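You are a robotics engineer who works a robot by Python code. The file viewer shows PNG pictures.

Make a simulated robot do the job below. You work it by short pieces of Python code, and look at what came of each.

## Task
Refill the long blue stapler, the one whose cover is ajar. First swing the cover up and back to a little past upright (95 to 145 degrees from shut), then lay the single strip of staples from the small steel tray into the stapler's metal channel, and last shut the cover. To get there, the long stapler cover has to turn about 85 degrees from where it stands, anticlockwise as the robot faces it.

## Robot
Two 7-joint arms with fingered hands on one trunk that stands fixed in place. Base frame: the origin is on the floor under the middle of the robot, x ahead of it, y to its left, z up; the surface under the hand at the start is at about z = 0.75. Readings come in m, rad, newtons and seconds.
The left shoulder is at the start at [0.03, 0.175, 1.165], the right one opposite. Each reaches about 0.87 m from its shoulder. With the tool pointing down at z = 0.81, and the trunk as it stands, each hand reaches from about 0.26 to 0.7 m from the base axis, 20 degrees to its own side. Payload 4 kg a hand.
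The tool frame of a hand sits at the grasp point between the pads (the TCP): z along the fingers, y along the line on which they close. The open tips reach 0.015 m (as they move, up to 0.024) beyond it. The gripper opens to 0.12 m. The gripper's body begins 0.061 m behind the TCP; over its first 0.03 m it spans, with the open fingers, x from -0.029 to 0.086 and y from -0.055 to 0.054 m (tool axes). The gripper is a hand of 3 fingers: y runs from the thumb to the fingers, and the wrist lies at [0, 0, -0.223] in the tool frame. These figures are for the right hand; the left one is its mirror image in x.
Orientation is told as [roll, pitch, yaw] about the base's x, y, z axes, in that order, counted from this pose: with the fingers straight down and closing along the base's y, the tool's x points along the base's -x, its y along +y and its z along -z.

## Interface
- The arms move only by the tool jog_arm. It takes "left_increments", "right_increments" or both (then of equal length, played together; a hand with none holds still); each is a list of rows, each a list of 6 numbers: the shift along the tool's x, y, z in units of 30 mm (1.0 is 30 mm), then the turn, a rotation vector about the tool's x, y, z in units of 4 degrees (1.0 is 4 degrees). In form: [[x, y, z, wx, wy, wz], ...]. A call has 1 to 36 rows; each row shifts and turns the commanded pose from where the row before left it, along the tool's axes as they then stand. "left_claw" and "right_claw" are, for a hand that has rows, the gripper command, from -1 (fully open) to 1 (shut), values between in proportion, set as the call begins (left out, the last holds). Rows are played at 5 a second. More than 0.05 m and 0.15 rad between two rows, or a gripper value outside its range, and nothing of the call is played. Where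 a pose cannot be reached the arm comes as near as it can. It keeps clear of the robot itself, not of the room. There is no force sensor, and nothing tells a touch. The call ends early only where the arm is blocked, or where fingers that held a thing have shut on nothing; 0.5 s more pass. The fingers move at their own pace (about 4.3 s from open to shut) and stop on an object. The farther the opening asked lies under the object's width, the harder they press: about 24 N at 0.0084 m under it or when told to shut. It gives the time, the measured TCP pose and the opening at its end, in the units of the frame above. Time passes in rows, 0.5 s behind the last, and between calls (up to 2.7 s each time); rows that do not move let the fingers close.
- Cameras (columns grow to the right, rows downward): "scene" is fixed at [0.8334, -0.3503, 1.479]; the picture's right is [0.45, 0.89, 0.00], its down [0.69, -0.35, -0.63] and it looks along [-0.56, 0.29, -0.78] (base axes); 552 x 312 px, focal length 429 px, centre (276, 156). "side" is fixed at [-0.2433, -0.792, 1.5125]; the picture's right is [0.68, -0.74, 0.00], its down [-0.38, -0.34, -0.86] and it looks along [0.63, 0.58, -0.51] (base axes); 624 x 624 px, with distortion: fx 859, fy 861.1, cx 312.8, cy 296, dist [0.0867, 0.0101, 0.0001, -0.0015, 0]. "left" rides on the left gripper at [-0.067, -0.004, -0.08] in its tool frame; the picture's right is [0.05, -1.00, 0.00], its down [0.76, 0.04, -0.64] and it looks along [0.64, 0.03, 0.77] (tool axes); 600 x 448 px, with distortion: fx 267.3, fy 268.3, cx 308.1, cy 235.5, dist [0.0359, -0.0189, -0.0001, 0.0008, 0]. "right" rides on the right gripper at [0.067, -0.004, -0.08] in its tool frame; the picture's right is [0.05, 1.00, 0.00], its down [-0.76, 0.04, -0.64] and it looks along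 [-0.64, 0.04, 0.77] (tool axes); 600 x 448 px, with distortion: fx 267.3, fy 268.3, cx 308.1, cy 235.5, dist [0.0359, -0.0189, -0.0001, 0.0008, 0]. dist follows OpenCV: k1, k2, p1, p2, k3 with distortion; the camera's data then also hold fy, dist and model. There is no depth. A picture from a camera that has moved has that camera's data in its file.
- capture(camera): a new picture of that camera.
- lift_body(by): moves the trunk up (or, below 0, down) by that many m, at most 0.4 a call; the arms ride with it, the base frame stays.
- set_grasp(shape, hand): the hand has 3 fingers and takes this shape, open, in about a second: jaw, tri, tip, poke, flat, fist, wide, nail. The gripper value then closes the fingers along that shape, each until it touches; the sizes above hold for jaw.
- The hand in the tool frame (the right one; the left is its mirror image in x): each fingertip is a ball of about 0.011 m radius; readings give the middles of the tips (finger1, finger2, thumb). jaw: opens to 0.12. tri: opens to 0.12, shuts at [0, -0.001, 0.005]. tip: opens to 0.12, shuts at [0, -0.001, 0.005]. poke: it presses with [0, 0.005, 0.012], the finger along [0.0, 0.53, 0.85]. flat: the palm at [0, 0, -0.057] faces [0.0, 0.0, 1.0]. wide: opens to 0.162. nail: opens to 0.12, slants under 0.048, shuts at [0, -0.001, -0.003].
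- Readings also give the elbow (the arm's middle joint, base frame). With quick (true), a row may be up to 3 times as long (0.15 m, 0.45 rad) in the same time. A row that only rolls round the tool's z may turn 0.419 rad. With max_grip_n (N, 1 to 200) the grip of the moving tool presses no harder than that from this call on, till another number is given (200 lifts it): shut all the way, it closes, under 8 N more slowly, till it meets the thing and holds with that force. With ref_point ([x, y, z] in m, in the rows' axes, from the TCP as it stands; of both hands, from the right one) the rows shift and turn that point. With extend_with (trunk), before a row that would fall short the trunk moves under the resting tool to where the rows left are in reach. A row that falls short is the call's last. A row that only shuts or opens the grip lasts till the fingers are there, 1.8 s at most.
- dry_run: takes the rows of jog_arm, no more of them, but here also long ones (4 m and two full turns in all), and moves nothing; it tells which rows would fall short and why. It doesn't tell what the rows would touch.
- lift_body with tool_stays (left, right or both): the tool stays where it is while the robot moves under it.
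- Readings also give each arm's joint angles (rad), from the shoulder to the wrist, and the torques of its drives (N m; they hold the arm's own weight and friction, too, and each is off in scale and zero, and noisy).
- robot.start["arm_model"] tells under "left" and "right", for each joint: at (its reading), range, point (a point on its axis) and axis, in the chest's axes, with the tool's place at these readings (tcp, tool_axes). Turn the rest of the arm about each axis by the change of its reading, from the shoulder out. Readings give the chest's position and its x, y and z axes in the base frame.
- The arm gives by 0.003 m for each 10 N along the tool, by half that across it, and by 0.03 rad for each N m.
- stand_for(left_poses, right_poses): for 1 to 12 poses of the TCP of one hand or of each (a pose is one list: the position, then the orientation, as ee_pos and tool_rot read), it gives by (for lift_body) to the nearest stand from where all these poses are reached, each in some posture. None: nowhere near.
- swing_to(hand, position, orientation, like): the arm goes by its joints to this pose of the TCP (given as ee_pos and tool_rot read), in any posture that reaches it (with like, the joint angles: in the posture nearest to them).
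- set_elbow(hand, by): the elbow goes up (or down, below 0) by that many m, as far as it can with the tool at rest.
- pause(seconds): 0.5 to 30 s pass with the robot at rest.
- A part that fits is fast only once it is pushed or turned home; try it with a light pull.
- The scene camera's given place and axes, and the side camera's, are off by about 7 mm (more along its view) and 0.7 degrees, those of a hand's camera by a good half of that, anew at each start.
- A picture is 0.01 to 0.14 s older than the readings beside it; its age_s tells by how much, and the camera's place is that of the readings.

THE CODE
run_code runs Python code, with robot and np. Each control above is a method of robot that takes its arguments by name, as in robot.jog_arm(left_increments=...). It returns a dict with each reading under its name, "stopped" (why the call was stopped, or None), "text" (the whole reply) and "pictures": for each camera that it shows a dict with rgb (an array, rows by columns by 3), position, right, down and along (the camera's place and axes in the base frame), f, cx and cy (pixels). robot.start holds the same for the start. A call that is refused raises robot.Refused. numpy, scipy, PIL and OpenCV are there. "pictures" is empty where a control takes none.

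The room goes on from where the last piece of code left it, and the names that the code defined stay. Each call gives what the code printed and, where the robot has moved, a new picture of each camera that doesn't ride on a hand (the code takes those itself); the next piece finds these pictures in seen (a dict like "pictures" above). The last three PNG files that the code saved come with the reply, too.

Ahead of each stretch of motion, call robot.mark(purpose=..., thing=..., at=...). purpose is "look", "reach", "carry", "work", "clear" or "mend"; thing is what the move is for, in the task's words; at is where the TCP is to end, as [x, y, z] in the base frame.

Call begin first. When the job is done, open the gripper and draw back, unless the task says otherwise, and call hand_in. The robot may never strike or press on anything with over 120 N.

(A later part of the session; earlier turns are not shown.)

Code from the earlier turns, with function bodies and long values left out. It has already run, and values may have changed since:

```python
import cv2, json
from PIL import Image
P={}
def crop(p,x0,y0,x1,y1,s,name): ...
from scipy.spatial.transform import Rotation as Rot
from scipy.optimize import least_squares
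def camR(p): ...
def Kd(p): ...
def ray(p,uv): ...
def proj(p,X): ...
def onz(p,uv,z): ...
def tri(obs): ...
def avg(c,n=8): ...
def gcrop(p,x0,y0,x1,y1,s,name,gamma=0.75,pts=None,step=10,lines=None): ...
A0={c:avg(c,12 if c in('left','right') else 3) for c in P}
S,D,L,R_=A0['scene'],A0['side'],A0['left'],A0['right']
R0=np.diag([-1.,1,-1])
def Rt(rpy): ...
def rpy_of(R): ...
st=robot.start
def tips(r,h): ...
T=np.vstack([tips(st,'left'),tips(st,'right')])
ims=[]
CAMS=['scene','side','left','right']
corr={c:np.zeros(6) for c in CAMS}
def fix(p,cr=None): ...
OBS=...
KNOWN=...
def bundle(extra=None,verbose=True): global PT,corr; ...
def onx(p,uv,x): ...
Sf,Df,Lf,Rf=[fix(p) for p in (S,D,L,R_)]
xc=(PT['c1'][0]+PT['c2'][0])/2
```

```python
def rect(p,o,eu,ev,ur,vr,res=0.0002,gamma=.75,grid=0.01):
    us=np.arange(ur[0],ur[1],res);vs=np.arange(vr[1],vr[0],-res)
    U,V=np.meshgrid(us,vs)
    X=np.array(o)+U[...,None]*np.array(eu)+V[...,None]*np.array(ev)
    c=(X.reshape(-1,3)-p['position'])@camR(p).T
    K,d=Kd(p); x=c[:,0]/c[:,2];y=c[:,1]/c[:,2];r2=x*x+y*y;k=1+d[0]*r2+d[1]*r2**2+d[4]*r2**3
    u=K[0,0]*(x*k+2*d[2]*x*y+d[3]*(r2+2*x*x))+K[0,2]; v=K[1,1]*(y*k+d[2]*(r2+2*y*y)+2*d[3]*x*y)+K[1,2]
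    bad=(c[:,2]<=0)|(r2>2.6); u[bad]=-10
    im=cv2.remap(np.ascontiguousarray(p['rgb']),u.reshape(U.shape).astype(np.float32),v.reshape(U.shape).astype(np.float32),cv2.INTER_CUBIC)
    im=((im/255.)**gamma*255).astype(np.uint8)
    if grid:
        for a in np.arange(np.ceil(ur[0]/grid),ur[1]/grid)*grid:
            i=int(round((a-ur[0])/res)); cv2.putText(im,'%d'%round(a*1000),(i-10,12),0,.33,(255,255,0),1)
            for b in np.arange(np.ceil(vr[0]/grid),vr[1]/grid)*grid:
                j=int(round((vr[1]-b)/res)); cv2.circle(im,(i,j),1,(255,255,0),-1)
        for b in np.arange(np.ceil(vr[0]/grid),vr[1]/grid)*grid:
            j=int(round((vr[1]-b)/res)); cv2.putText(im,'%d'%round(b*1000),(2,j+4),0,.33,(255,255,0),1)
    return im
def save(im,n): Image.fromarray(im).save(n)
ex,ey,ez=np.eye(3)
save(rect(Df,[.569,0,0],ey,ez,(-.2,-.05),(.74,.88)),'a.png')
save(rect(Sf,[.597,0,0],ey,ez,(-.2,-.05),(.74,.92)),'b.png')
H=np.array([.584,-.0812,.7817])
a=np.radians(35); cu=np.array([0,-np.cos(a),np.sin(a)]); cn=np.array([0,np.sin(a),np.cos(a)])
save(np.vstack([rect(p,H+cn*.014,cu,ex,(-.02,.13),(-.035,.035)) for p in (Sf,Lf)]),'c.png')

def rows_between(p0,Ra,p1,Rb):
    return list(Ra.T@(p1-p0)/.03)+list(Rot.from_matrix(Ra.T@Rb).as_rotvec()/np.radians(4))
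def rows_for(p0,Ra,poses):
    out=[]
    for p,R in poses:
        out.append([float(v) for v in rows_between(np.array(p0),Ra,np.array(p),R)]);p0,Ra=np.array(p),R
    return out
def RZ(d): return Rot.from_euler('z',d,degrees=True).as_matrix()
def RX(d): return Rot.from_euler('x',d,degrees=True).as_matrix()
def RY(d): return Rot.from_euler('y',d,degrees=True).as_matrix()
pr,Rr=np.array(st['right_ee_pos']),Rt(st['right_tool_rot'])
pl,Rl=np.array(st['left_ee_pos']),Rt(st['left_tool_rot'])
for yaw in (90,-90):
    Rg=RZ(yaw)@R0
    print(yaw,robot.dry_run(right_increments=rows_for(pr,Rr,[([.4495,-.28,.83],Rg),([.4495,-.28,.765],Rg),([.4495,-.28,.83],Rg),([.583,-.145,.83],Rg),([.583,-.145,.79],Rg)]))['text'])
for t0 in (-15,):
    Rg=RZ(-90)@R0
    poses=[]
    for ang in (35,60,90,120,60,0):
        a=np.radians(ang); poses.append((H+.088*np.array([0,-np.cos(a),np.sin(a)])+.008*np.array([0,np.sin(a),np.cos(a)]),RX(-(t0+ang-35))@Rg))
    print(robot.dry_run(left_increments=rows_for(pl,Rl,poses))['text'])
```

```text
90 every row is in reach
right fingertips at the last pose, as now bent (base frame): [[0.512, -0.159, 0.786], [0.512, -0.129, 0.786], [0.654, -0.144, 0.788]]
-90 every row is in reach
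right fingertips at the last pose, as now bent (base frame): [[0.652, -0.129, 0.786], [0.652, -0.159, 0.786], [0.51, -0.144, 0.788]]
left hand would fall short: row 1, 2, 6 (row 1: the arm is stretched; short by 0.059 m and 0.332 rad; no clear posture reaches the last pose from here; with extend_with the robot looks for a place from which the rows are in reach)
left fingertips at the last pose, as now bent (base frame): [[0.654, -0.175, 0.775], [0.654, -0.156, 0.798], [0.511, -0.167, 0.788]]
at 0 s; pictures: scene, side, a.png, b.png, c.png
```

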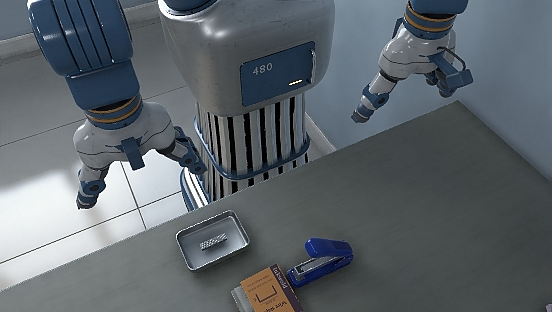

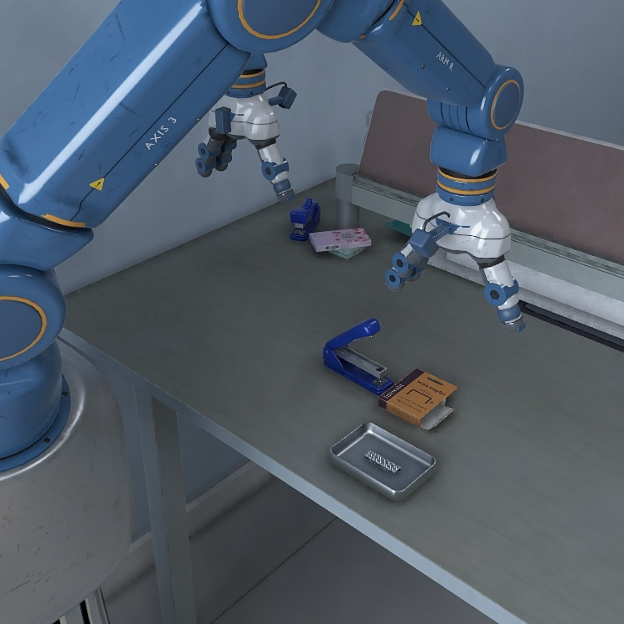

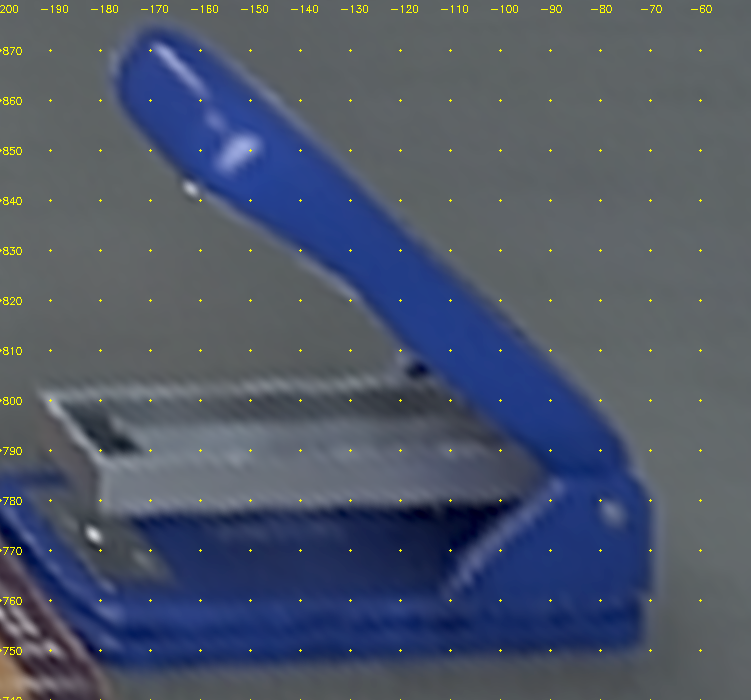

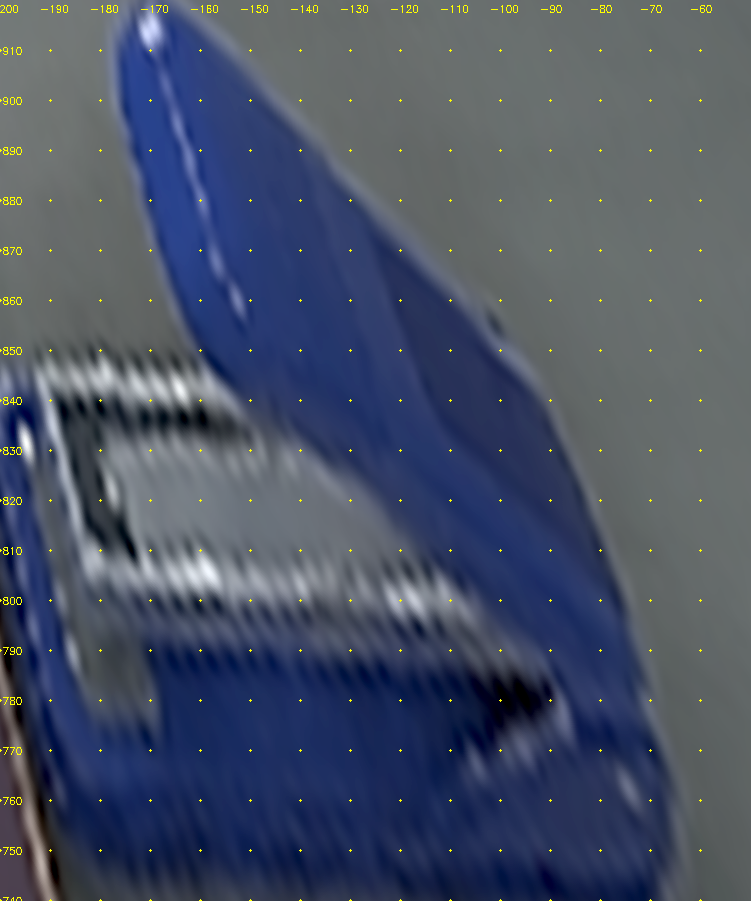

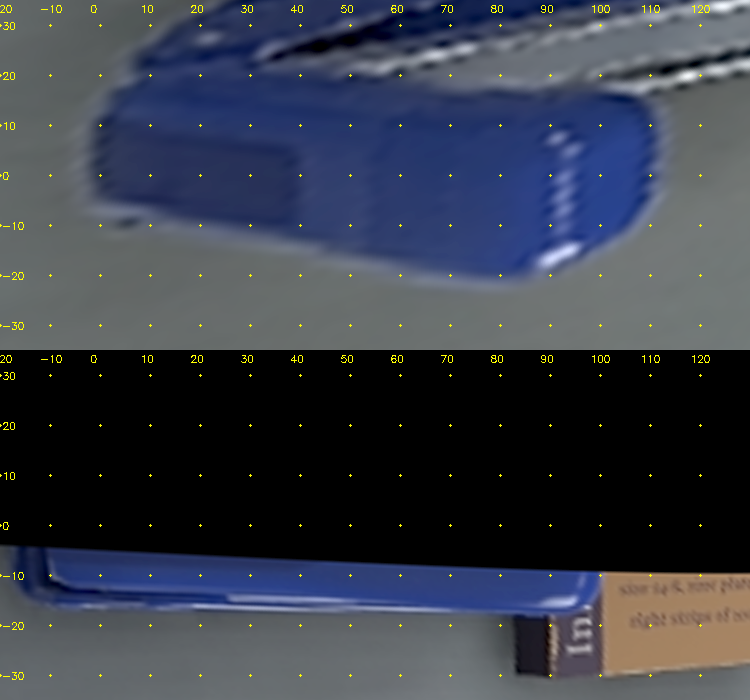

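```python
YAW=-1.6
RS=RZ(YAW)
ax=RS@ex
def about(p,R,deg,H_=None,ax_=None):
    H_=H if H_ is None else H_; ax_=ax if ax_ is None else ax_
    Q=Rot.from_rotvec(-ax_*np.radians(deg)).as_matrix()
    return H_+Q@(np.array(p)-H_),Q@R
G=np.array([.5823,-.142,.8395])
for t0 in (0,5,10):
    Rg=RS@RX(-t0)@RZ(-90)@R0
    pg=G-Rg@np.array([0,-.001,.005])
    poses=[(pg+np.array([0,.035,.05]),Rg)]+[about(pg,Rg,d) for d in (0,15,30,45,60,75,85)]
    r=robot.dry_run(left_increments=rows_for(pl,Rl,poses));print(t0,r['text'])
print(r.keys())
AM=robot.start['arm_model']
def fk(h,q,chest=np.array([.0005,.0004,1.1652])):
    m=AM[h];R=np.eye(3);t=np.zeros(3);pts=[]
    for i in range(7):
        p=np.array(m['point'][i]);a=np.array(m['axis'][i]);a=a/np.linalg.norm(a)
        pts.append(R@p+t+chest)
        Q=Rot.from_rotvec(a*(q[i]-m['at'][i])).as_matrix()
        t=t+R@(p-Q@p);R=R@Q
    return R@np.array(m['tcp'])+t+chest,R@np.array(m['tool_axes']).T,np.array(pts)
print([onz(Sf,uv,.75) for uv in [(457,100),(551,180),(0,287)]],[onz(Df,uv,.75) for uv in [(65,297),(335,178),(303,240),(340,252)]])
```

```text
0 every row is in reach
left fingertips at the last pose, as now bent (base frame): [[0.657, -0.033, 0.862], [0.657, -0.03, 0.832], [0.514, -0.025, 0.847]]
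5 every row is in reach
left fingertips at the last pose, as now bent (base frame): [[0.657, -0.031, 0.862], [0.657, -0.031, 0.832], [0.514, -0.025, 0.847]]
10 left hand would fall short: row 8 (row 8: the arm is stretched; short by 0.006 m and 0.07 rad; the last pose is in reach with the trunk moved by -0.15 m; with extend_with the robot looks for a place from which the rows are in reach)
left fingertips at the last pose, as now bent (base frame): [[0.657, -0.029, 0.862], [0.657, -0.032, 0.832], [0.514, -0.025, 0.847]]
dict_keys(['stopped', 'text', 'left hand would fall short', 'left fingertips at the last pose, as now bent (base frame)', 'pictures'])
[array([0.3642, 0.3976, 0.75  ]), array([0.6398, 0.4065, 0.75  ]), array([ 0.357 , -0.6464,  0.75  ])] [array([0.4211, 0.3983, 0.75  ]), array([1.1356, 0.3993, 0.75  ]), array([0.8588, 0.2414, 0.75  ]), array([0.8691, 0.1541, 0.75  ])]
at 0 s; pictures: scene, side
```

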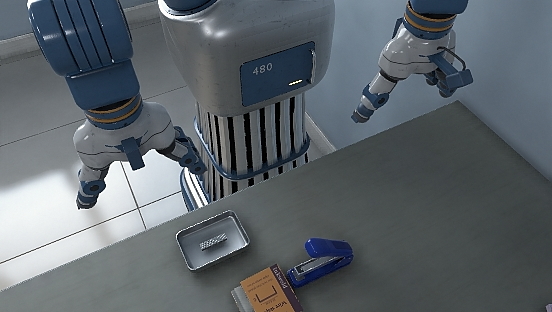

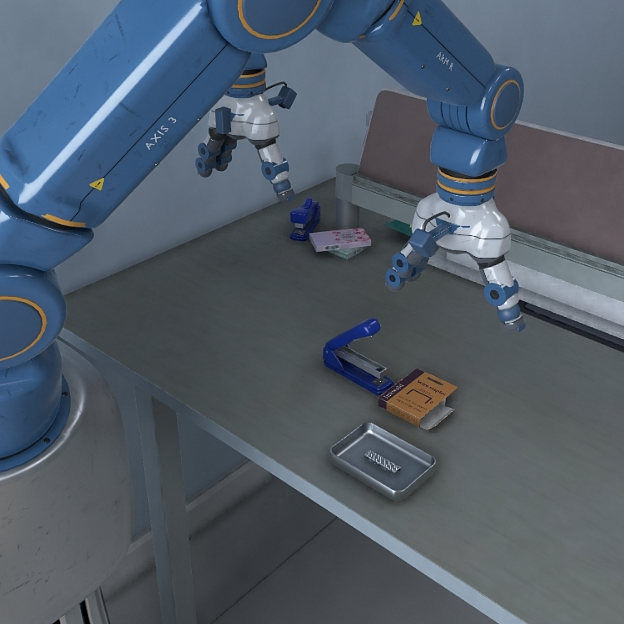

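```python
from scipy.spatial.transform import Slerp
from scipy.interpolate import CubicSpline, PchipInterpolator
CMD={'left':(pl.copy(),Rl.copy()),'right':(pr.copy(),Rr.copy())}
last=dict(st)
def ease(n,a=.3):
    t=(np.arange(n)+.5)/n; v=np.minimum(1,np.minimum(t,1-t)/a); return np.cumsum(v)/v.sum()
def path(h,wps,n,start=None,rotfrac=1.):
    p0,Ra=start or CMD[h]
    ps=np.array([p0]+[w[0] for w in wps],float); Rs=Rot.from_matrix([Ra]+[w[1] for w in wps])
    d=np.linalg.norm(np.diff(ps,axis=0),axis=1); an=(Rs[:-1].inv()*Rs[1:]).magnitude()
    s=np.r_[0,np.cumsum(np.hypot(d,.2*an)+1e-9)]; s/=s[-1]
    f=PchipInterpolator(s,ps); sl=Slerp(s,Rs)
    return [(f(u),sl(min(u,1)).as_matrix()) for u in ease(n)]
def show(r,h):
    global last; last=r
    p=np.array(r[h+'_ee_pos']);R=Rt(r[h+'_tool_rot'])
    print('t',r['time_s'],'stopped',r['stopped'],h,p,r[h+'_tool_rot'],'err mm',np.round((p-CMD[h][0])*1000,1),'deg',np.round(np.degrees(Rot.from_matrix(R@CMD[h][1].T).as_rotvec()),2),'w',r[h+'_grip_width'],'tips',r[h+'_fingertips'],'q',r[h+'_joint angles'],'tau',r[h+'_joint torques'],'chest',r['chest position'])
def play(h,poses,claw=None,dry=False,**kw):
    rows=rows_for(*CMD[h],poses)
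    a=np.array(rows); print('rows',len(rows),'max step',np.linalg.norm(a[:,:3],axis=1).max()*.03,np.linalg.norm(a[:,3:],axis=1).max()*np.radians(4))
    if dry:
        r=robot.dry_run(**{h+'_increments':rows}); print(r['text']); return r
    if claw is not None: kw[h+'_claw']=float(claw)
    r=robot.jog_arm(**{h+'_increments':rows},**kw)
    CMD[h]=(np.array(poses[-1][0],float),poses[-1][1]); show(r,h)
    if r['stopped']: print(r['text'])
    return r
def cl(w): return 1-2*w/.12
def shot(c,n=None):
    p=avg(c,n or (8 if c in('left','right') else 2)); p['name']=c; return p
RgL=RS@RX(-5)@RZ(-90)@R0
pgL=G-RgL@np.array([0,-.001,.005])
pre=pgL-RgL[:,2]*.055
robot.mark(purpose='reach',thing='cover of the long blue stapler',at=pgL.tolist())
r=robot.set_grasp(shape='tip',hand='left'); show(r,'left')
ps=path('left',[(pre,RgL)],17)
d=play('left',ps,dry=True)
if 'every row' in d['text']:
    r=play('left',ps,claw=cl(.056)); print(r['pictures'].keys())
    L1=shot('left'); gcrop(L1,0,0,600,448,2,'a.png',step=50)
```

```text
t 0.9 stopped None left [0.5159 0.0252 1.0505] [0.001, -0.001, 0.001] err mm [0. 0. 0.] deg [0. 0. 0.] w 0.1198 tips [[-0.0148, 0.0706, 0.0046], [0.0148, 0.0711, 0.0052], [-0.0004, -0.072, 0.0029]] q [-0.419, 0.764, -0.105, 1.492, -0.302, 1.028, 2.086] tau [-4.38, -14.36, 2.59, -5.74, -0.05, -0.04, 0.13] chest [0.0005, 0.0004, 1.1652]
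rows 17 max step 0.01946588011418622 0.13456373265488905
every row is in reach
left fingertips at the last pose, as now bent (base frame): [[0.653, -0.154, 0.896], [0.654, -0.124, 0.893], [0.511, -0.135, 0.896]]
rows 17 max step 0.01946588011418622 0.13456373265488905
t 4.8 stopped None left [ 0.5841 -0.1361  0.8991] [-0.004, -0.09, -1.596] err mm [ 0.7  0.7 -0.2] deg [-0.15  0.23  0.14] w 0.0569 tips [[-0.0151, 0.0389, 0.0048], [0.0145, 0.0398, 0.0055], [0.0002, -0.0399, 0.0029]] q [-0.356, 1.478, 0.25, 0.686, -0.538, 1.152, 0.634] tau [-5.74, -19.59, 2.86, -5.27, 0.1, -0.13, 0.17] chest [0.0004, 0.0004, 1.1652]
dict_keys([])
at 5 s; pictures: scene, side, a.png
```

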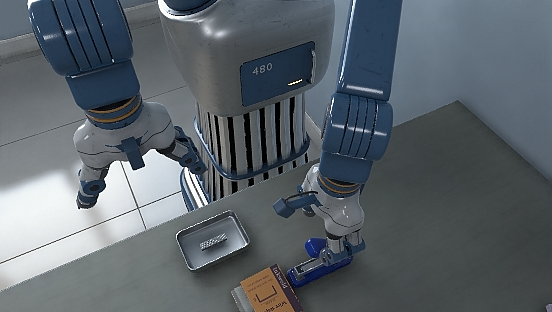

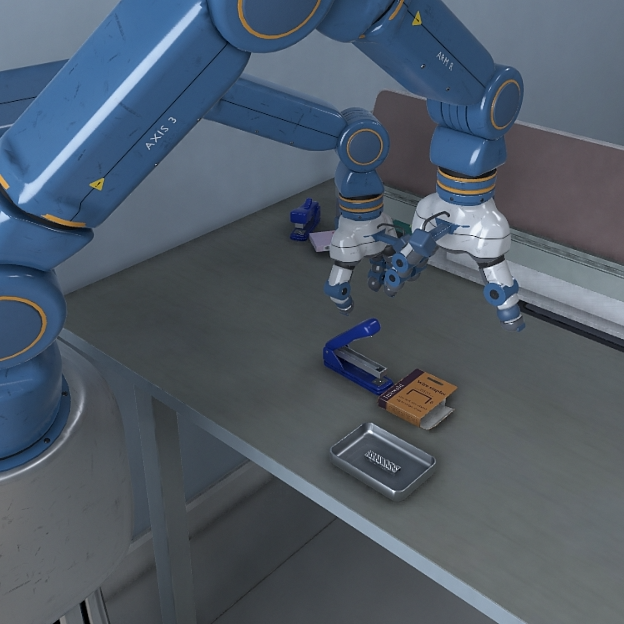

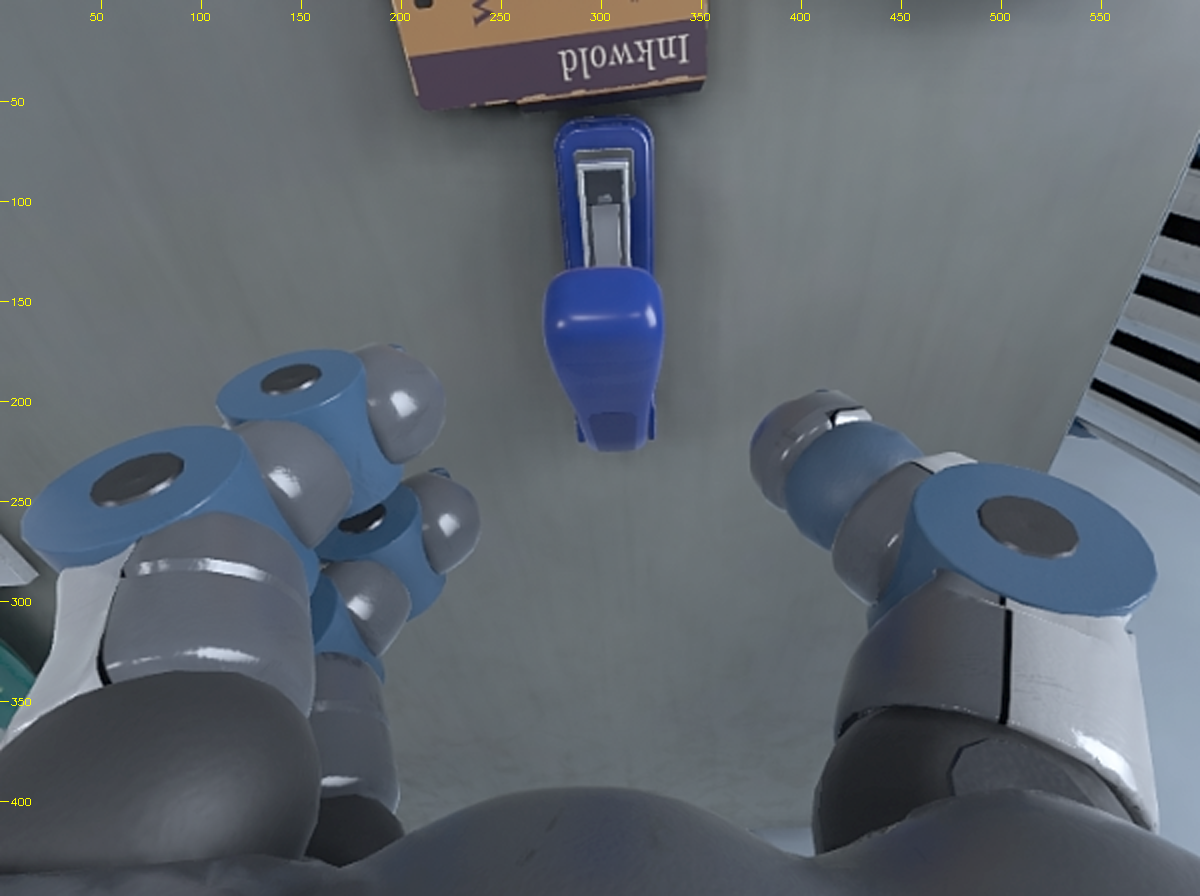

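```python
D1=shot('side');S1=shot('scene');rL1=dict(last)
gcrop(L1,190,10,370,240,5,'a.png')
gcrop(D1,310,260,410,400,8,'b.png',pts=proj(fix(D1),tips(last,'left')))
gcrop(L1,160,155,430,300,4,'c.png',pts=proj(fix(L1),tips(last,'left')))
print(proj(fix(L1),[PT[k] for k in ('c1','c2','B1','B4')]),proj(fix(L1),tips(last,'left')))
```

```text
[[313.1111  80.4739]
 [288.4384  83.4133]
 [353.6316   9.7389]
 [205.6937  29.7339]] [[190.108  199.1528]
 [211.07   255.2261]
 [398.9795 226.4278]]
at 5 s; pictures: a.png, b.png, c.png
```

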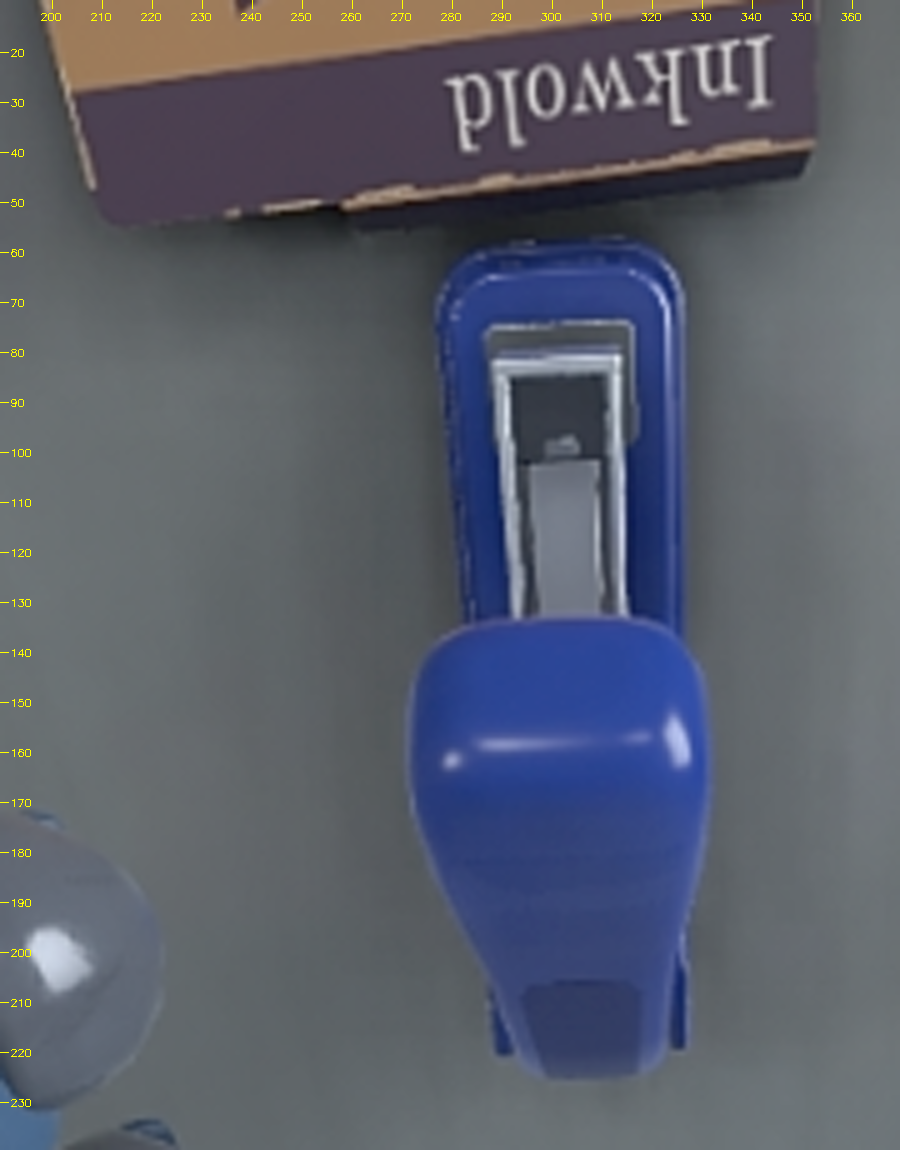

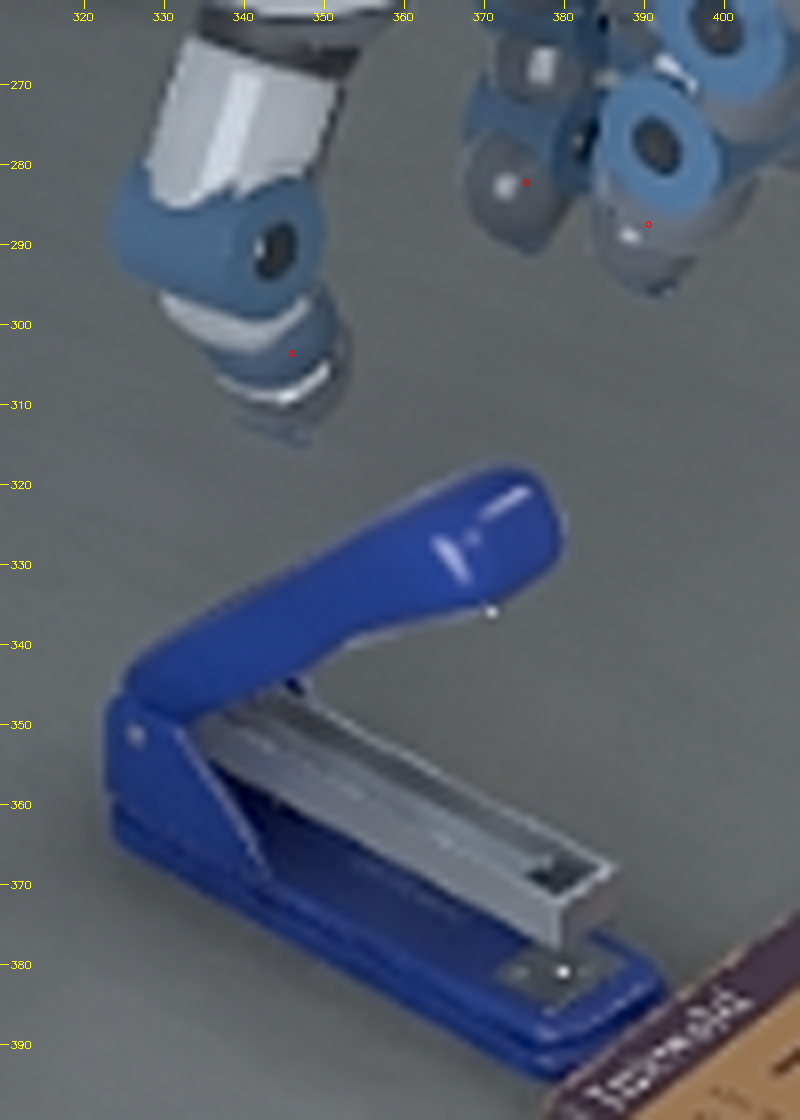

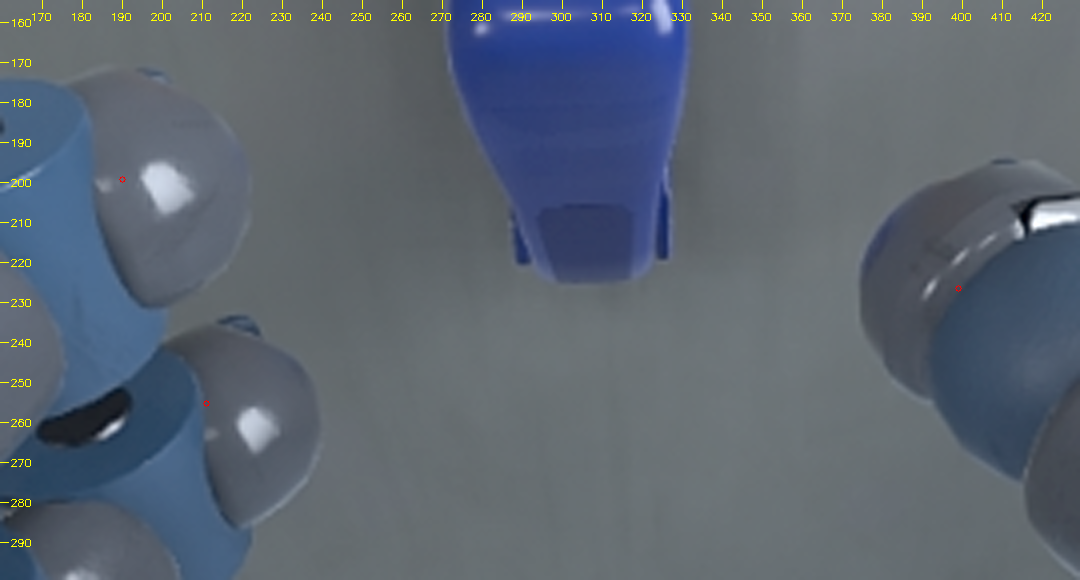

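```python
L1['sig']=.8
OBS['c1'].append((L1,(313.3,81)));OBS['c2'].append((L1,(288.5,81.8)));OBS['B4'].append((L1,(202.7,28)));OBS['B1'].append((L1,(353,8.7)))
TL=tips(rL1,'left')
KNOWN+=[(L1,TL[0],(190.5,201.5),2.),(L1,TL[1],(212.5,260.5),2.),(D,TL[0],(390.8,287.8),.8),(D,TL[1],(375.3,282.8),.8)]
bundle()
Sf,Df,Lf,Rf,L1f=[fix(p) for p in (S,D,L,R_,L1)]
print('pin',tri([(Df,(326.7,351.2)),(Rf,(502,179.5))]))
print('far pin',onz(Sf,(349.1,257.8),.7815))
print('cheeks',onz(L1f,(288.6,220.3),.787),onz(L1f,(326.7,219),.787))
print('cover widest',onz(L1f,(271.5,160),.848),onz(L1f,(331.7,160),.848))
print('cover front',[onz(L1f,(302,133.2),z) for z in (.84,.845,.85)])
print('pad corners',tri([(L1f,(317,205.5)),(Sf,(331,241))]),tri([(L1f,(295,206.3)),(Sf,(336,248.7))]))
save(np.hstack([rect(L1f,[0,0,z],ex,ey,(.555,.61),(-.2,-.05),res=.00016) for z in (.756,.7835,.848)]),'a.png')
save(rect(Df,[.569,0,0],ey,ez,(-.2,-.05),(.74,.88),res=.00016),'b.png')
```

```text
scene [ 0.0021 -0.0002 -0.0075  0.0081 -0.0056 -0.0035]
side [ 0.0006  0.0005 -0.0021 -0.0026 -0.0004 -0.0015]
left [-0.0007 -0.0012  0.0023  0.0007 -0.009  -0.0017]
right [ 0.0012  0.0011 -0.0065  0.0013  0.0002 -0.0064]
B1 [ 0.5462 -0.2112  0.7655] [0.7 0.6 1.2] [(-0.0, -0.2), (-0.2, 0.2), (0.0, 0.5), (0.1, -0.1), (0.4, 0.0)]
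B2 [ 0.5479 -0.2702  0.7657] [0.8 0.7 1.3] [(-0.1, -0.2), (0.9, 0.0), (0.1, 1.0), (-0.2, 0.3)]
B3 [ 0.6433 -0.2664  0.7657] [1.3 1.  1.3] [(0.4, 0.0), (0.4, -0.2)]
B4 [ 0.6416 -0.2089  0.7657] [0.9 0.8 1.3] [(0.0, -0.1), (-0.5, 0.2), (0.3, 0.2)]
I1 [ 0.5945 -0.2216  0.7658] [0.9 0.8 1.3] [(0.3, -0.1), (-0.1, 0.2), (-0.2, 0.0)]
I2 [ 0.5954 -0.2538  0.7657] [0.9 0.8 1.3] [(0.2, -0.0), (-0.1, 0.0), (-0.3, 0.0)]
I3 [ 0.5797 -0.2223  0.7658] [0.9 0.8 1.3] [(-0.2, 0.3), (-0.1, 0.0), (0.2, 0.0)]
I4 [ 0.5799 -0.2542  0.7657] [0.9 0.8 1.3] [(-0.0, 0.2), (-0.0, -0.1), (0.0, -0.1)]
s1 [ 0.4432 -0.2555  0.7603] [0.8 0.8 1.3] [(-0.0, 0.1), (-0.0, -0.3), (-0.5, -0.0), (-0.4, 0.1)]
s2 [ 0.4561 -0.2552  0.7602] [0.8 0.7 1.3] [(-0.2, 0.0), (-0.1, 0.1), (0.0, 0.1), (-0.1, -0.1)]
s3 [ 0.4436 -0.306   0.76  ] [0.9 0.8 1.3] [(0.3, 0.5), (0.1, -0.4), (0.1, -0.5), (0.2, 0.1)]
s4 [ 0.4562 -0.3059  0.7602] [0.9 0.8 1.3] [(0.0, -0.1), (-0.1, 0.3), (0.5, -0.2), (0.5, -0.4)]
c1 [ 0.5738 -0.1768  0.7837] [0.7 0.6 1.4] [(0.0, -0.0), (-0.0, 0.1), (0.5, -0.0), (-0.3, -0.4)]
c2 [ 0.5897 -0.1772  0.7847] [0.7 0.7 1.4] [(-0.4, -0.0), (-0.0, -0.2), (-0.2, -0.2), (-0.2, 0.4)]
[(0.3, -0.5), (0.5, 0.3), (-0.2, -0.6), (0.5, -0.8), (-0.2, -0.2), (0.3, -0.3), (0.0, 0.3), (0.4, 1.3), (-0.4, -0.9), (-0.5, 0.3), (-1.3, -2.3), (-0.4, -0.0), (-0.2, -0.2)]
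pin (array([ 0.5652, -0.0815,  0.7823]), [array([-0.2, -0.2]), array([-0.4, -0. ])])
far pin [ 0.603  -0.0817  0.7815]
cheeks [ 0.6015 -0.0756  0.787 ] [ 0.5687 -0.0743  0.787 ]
cover widest [ 0.5982 -0.1496  0.848 ] [ 0.5673 -0.1472  0.848 ]
cover front [array([ 0.5817, -0.1594,  0.84  ]), array([ 0.5815, -0.1607,  0.845 ]), array([ 0.5813, -0.162 ,  0.85  ])]
pad corners (array([ 0.5764, -0.1075,  0.8221]), [array([-0.1, -0.3]), array([ 0.1, -0.1])]) (array([ 0.5916, -0.1067,  0.8197]), [array([-0.1, -0.3]), array([ 0.1, -0.1])])
at 5 s; pictures: a.png, b.png
```

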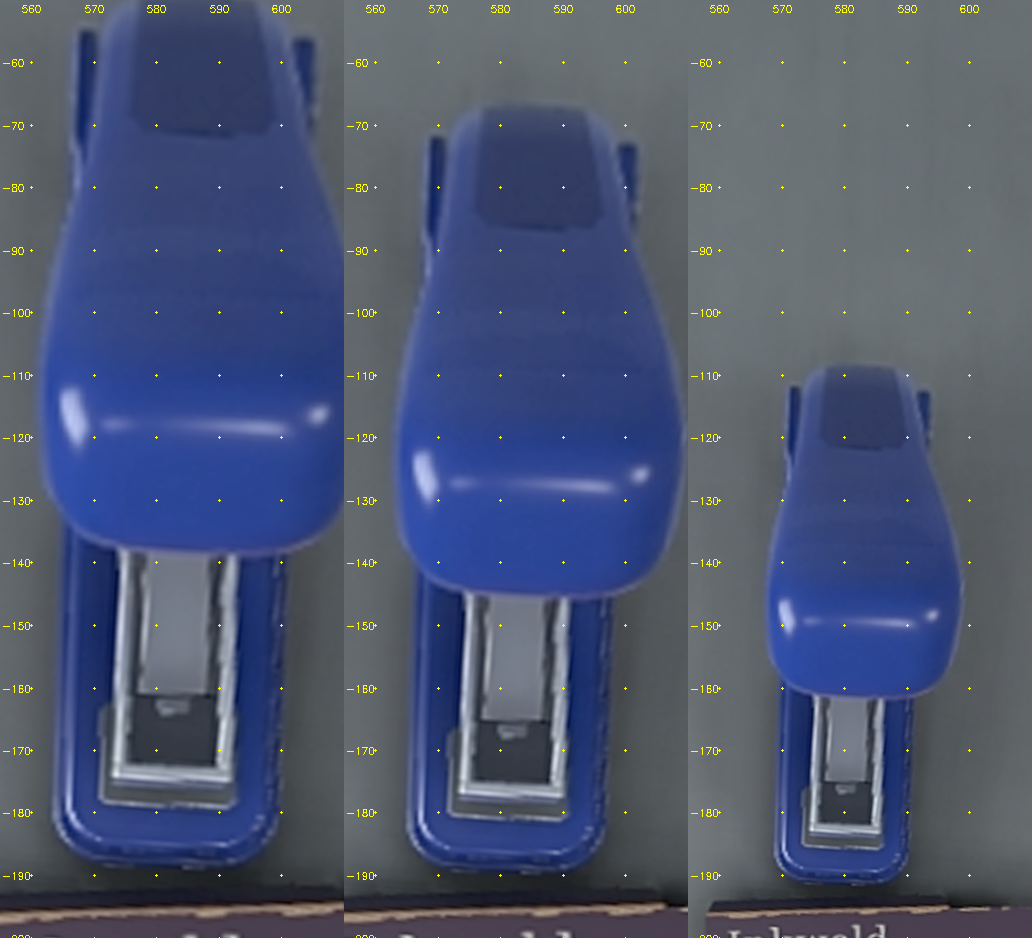

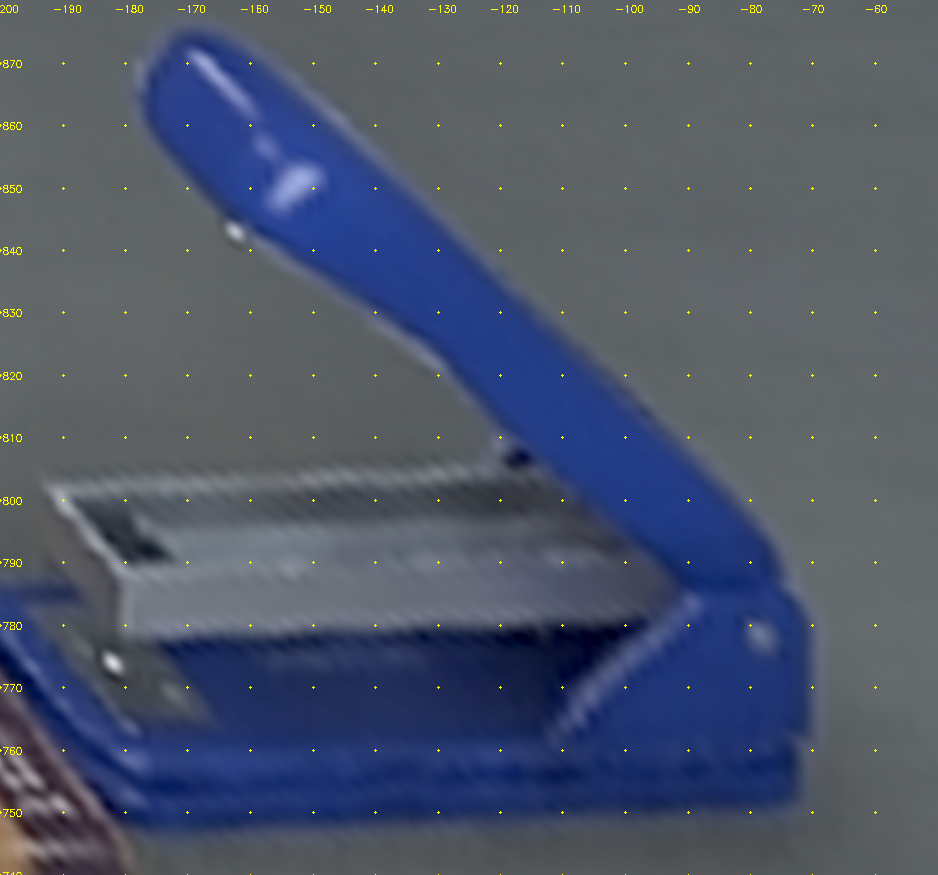

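```python
H=np.array([.585,-.0803,.7803]);YAW=-1.85;RS=RZ(YAW);ax=RS@ex
def cov(ang,al,n,xo=0):
    a=np.radians(ang); return H+RS@(al*np.array([0,-np.cos(a),np.sin(a)])+n*np.array([0,np.sin(a),np.cos(a)])+xo*ex)
G=cov(38,.078,.0065)
RgL=RS@RX(-12)@RZ(-90)@R0
pgL=G-RgL@np.array([0,-.0005,.005])-np.array([.0005,.0005,0])
ps=path('left',[(pgL,RgL)],7)
arc=[about(pgL,RgL,80*u) for u in ease(20)]
d=play('left',ps+arc,dry=True)
if 'every row' in d['text']:
    robot.mark(purpose='reach',thing='cover of the long blue stapler',at=pgL.tolist())
    r=play('left',ps)
    L2=shot('left');D2=shot('side'); gcrop(L2,0,0,600,448,2,'a.png',step=50);gcrop(D2,300,280,420,400,8,'b.png')
```

```text
rows 27 max step 0.012424505680161034 0.09973310011396197
left hand would fall short: row 26 (row 26: the arm is stretched; short by 0.003 m and 0.017 rad; the last pose is in reach with the trunk moved by -0.15 m; with extend_with the robot looks for a place from which the rows are in reach)
left fingertips at the last pose, as now bent (base frame): [[0.625, -0.039, 0.862], [0.624, -0.04, 0.832], [0.546, -0.035, 0.847]]
at 5 s; pictures: scene, side
```

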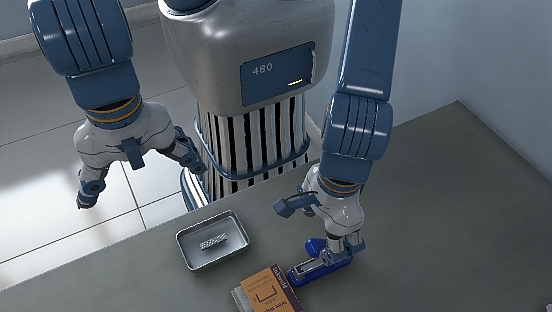

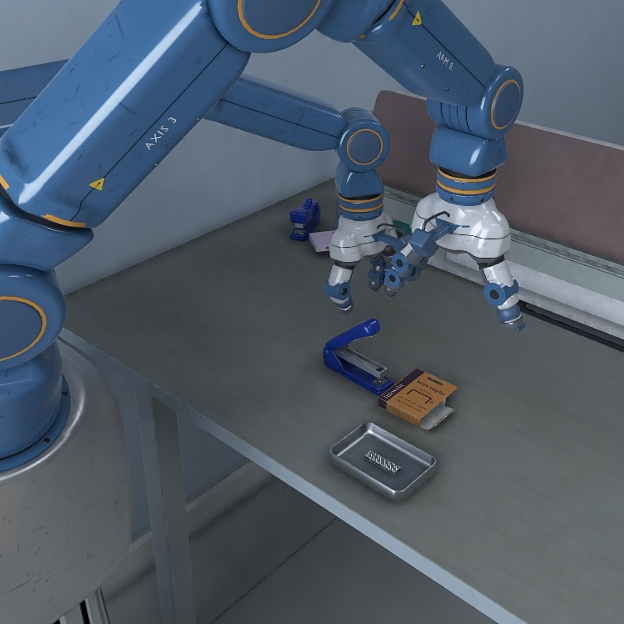

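```python
RgL=RS@RX(-10)@RZ(-90)@R0@RX(-4)
pgL=G-RgL@np.array([0,-.0005,.0048])-np.array([.0005,.0005,0])
ps=path('left',[(pgL,RgL)],7)
arc=[about(pgL,RgL,83*u) for u in ease(20)]
d=play('left',ps+arc,dry=True)
if 'every row' in d['text']:
    robot.mark(purpose='reach',thing='cover of the long blue stapler',at=pgL.tolist())
    r=play('left',ps,claw=cl(.048))
    L2=shot('left');D2=shot('side'); gcrop(L2,0,0,600,448,2,'a.png',step=50);gcrop(D2,300,280,420,400,8,'b.png')
```

```text
rows 27 max step 0.012454040540721079 0.10347309136823553
every row is in reach
left fingertips at the last pose, as now bent (base frame): [[0.625, -0.032, 0.859], [0.625, -0.034, 0.829], [0.546, -0.034, 0.844]]
rows 7 max step 0.012454040540721079 0.022727014085819185
t 6.4 stopped None left [ 0.582  -0.1378  0.8377] [0.067, -0.171, -1.606] err mm [-0.8 -0.4 -0.5] deg [ 0.21  0.15 -0.19] w 0.0473 tips [[-0.0147, 0.0352, 0.0053], [0.0146, 0.0352, 0.0049], [0.0002, -0.0358, 0.003]] q [-0.291, 1.497, 0.23, 0.853, -0.559, 0.869, 0.651] tau [-5.52, -18.95, 3.76, -4.74, 0.09, -0.28, 0.13] chest [0.0006, 0.0003, 1.1652]
at 6 s; pictures: scene, side, a.png, b.png
```

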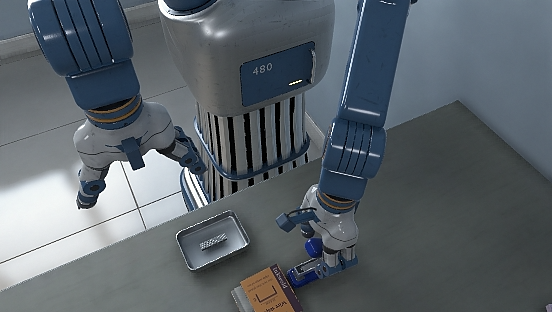

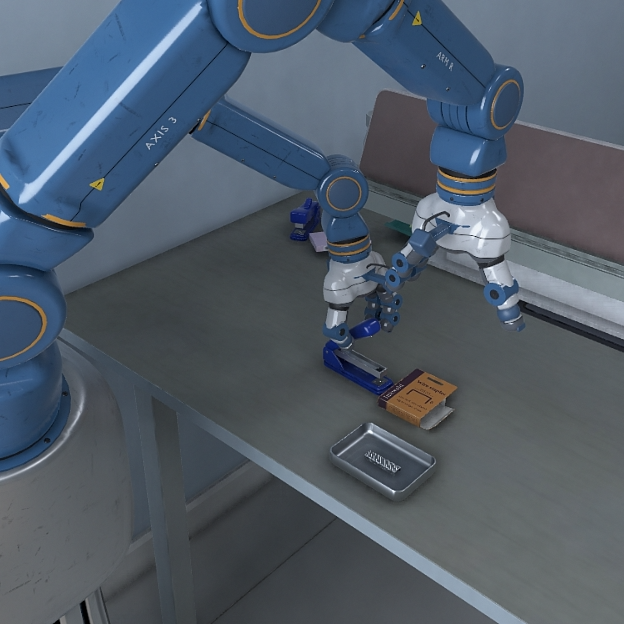

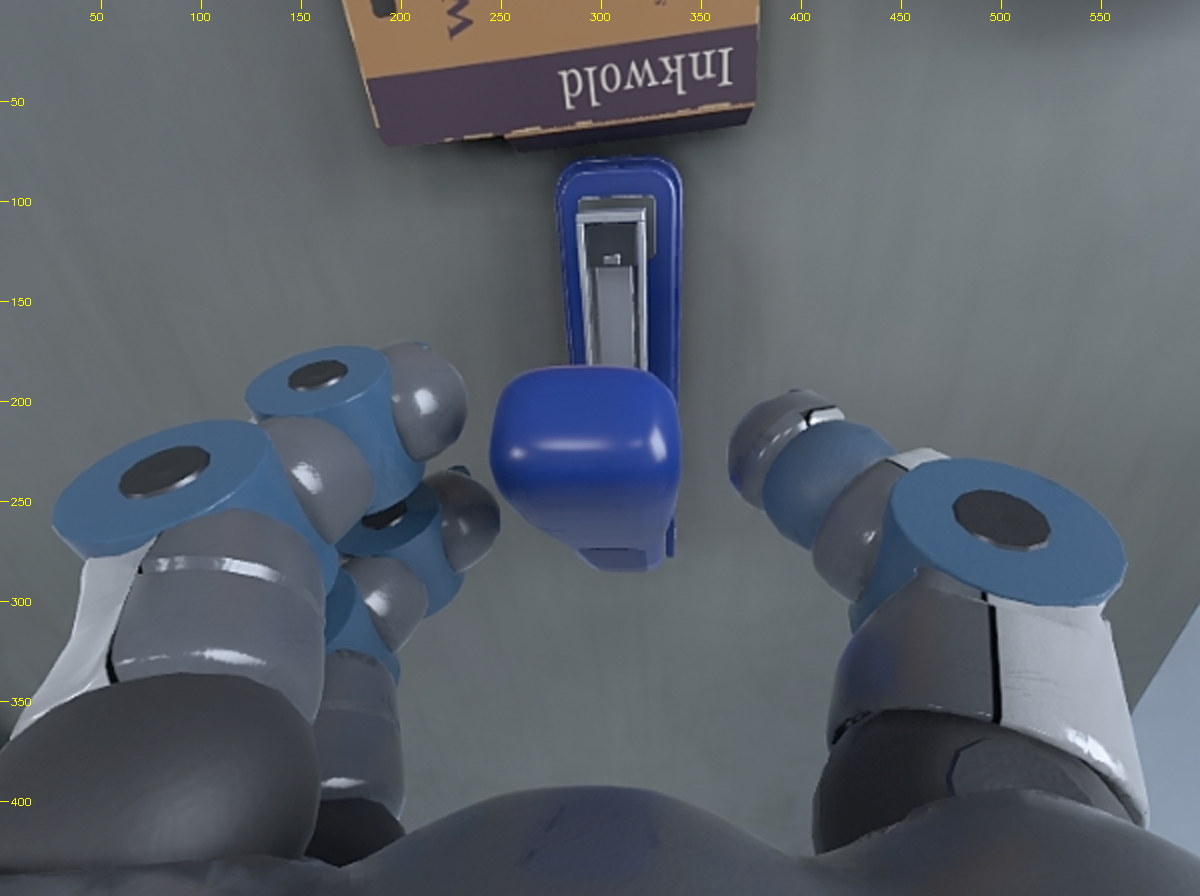

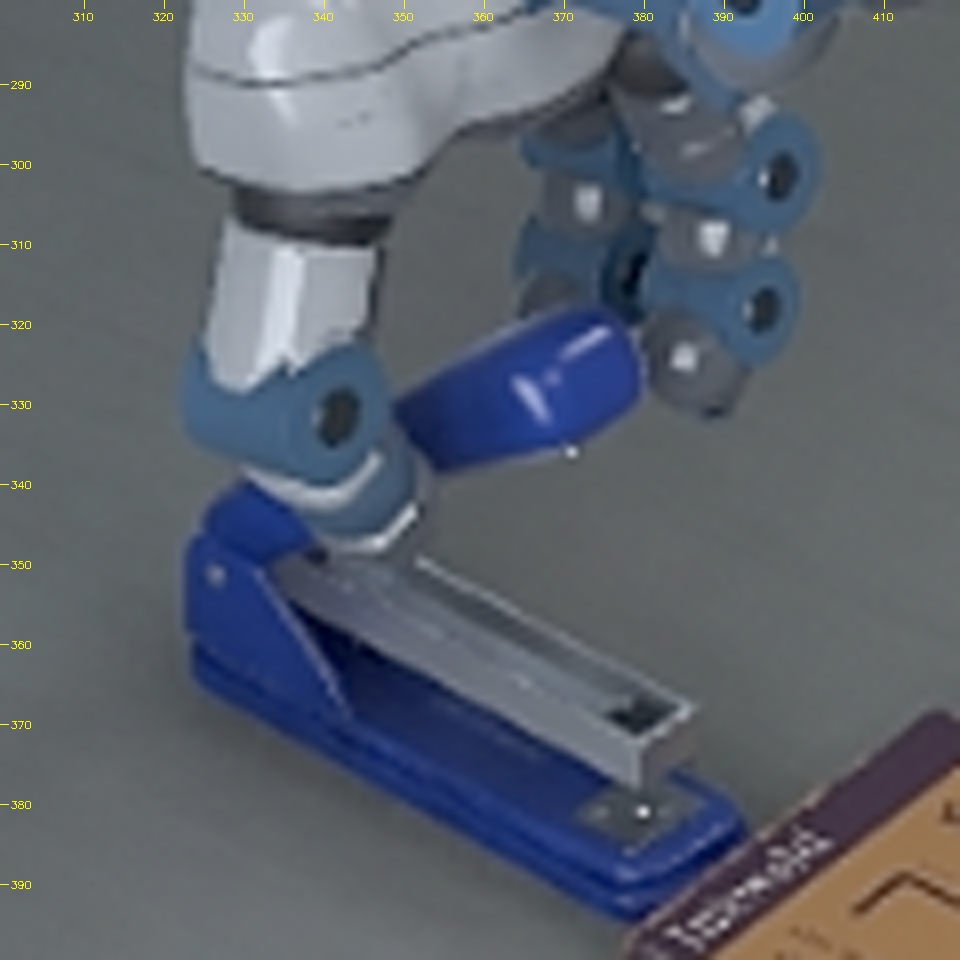

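```python
L2f=fix(L2);rL2=dict(last)
print(onz(L2f,(245,228),.845),onz(L2f,(340,225),.845),tips(last,'left'))
lines=[proj(L2f,[cov(38,al,n,xo) for al in np.linspace(0,.1,11)]) for n in (1.5e-3,.0155) for xo in (-.0154,.0154)]
gcrop(L2,170,60,420,300,4,'a.png',pts=np.vstack([proj(L2f,tips(last,'left')),proj(L2f,[PT['c1'],PT['c2']])]),lines=lines)
gcrop(L2,270,70,350,190,8,'b.png')
print(tri([(L1f,(302,133.2)),(L2f,(293,182.8))]))
```

```text
[ 0.6014 -0.1443  0.845 ] [ 0.5683 -0.1442  0.845 ] [[ 0.6169 -0.154   0.8373]
 [ 0.6179 -0.1251  0.8327]
 [ 0.5465 -0.1373  0.8324]]
(array([ 0.5812, -0.1634,  0.8556]), [array([-0.1, -0.1]), array([0.1, 0.1])])
at 6 s; pictures: a.png, b.png
```

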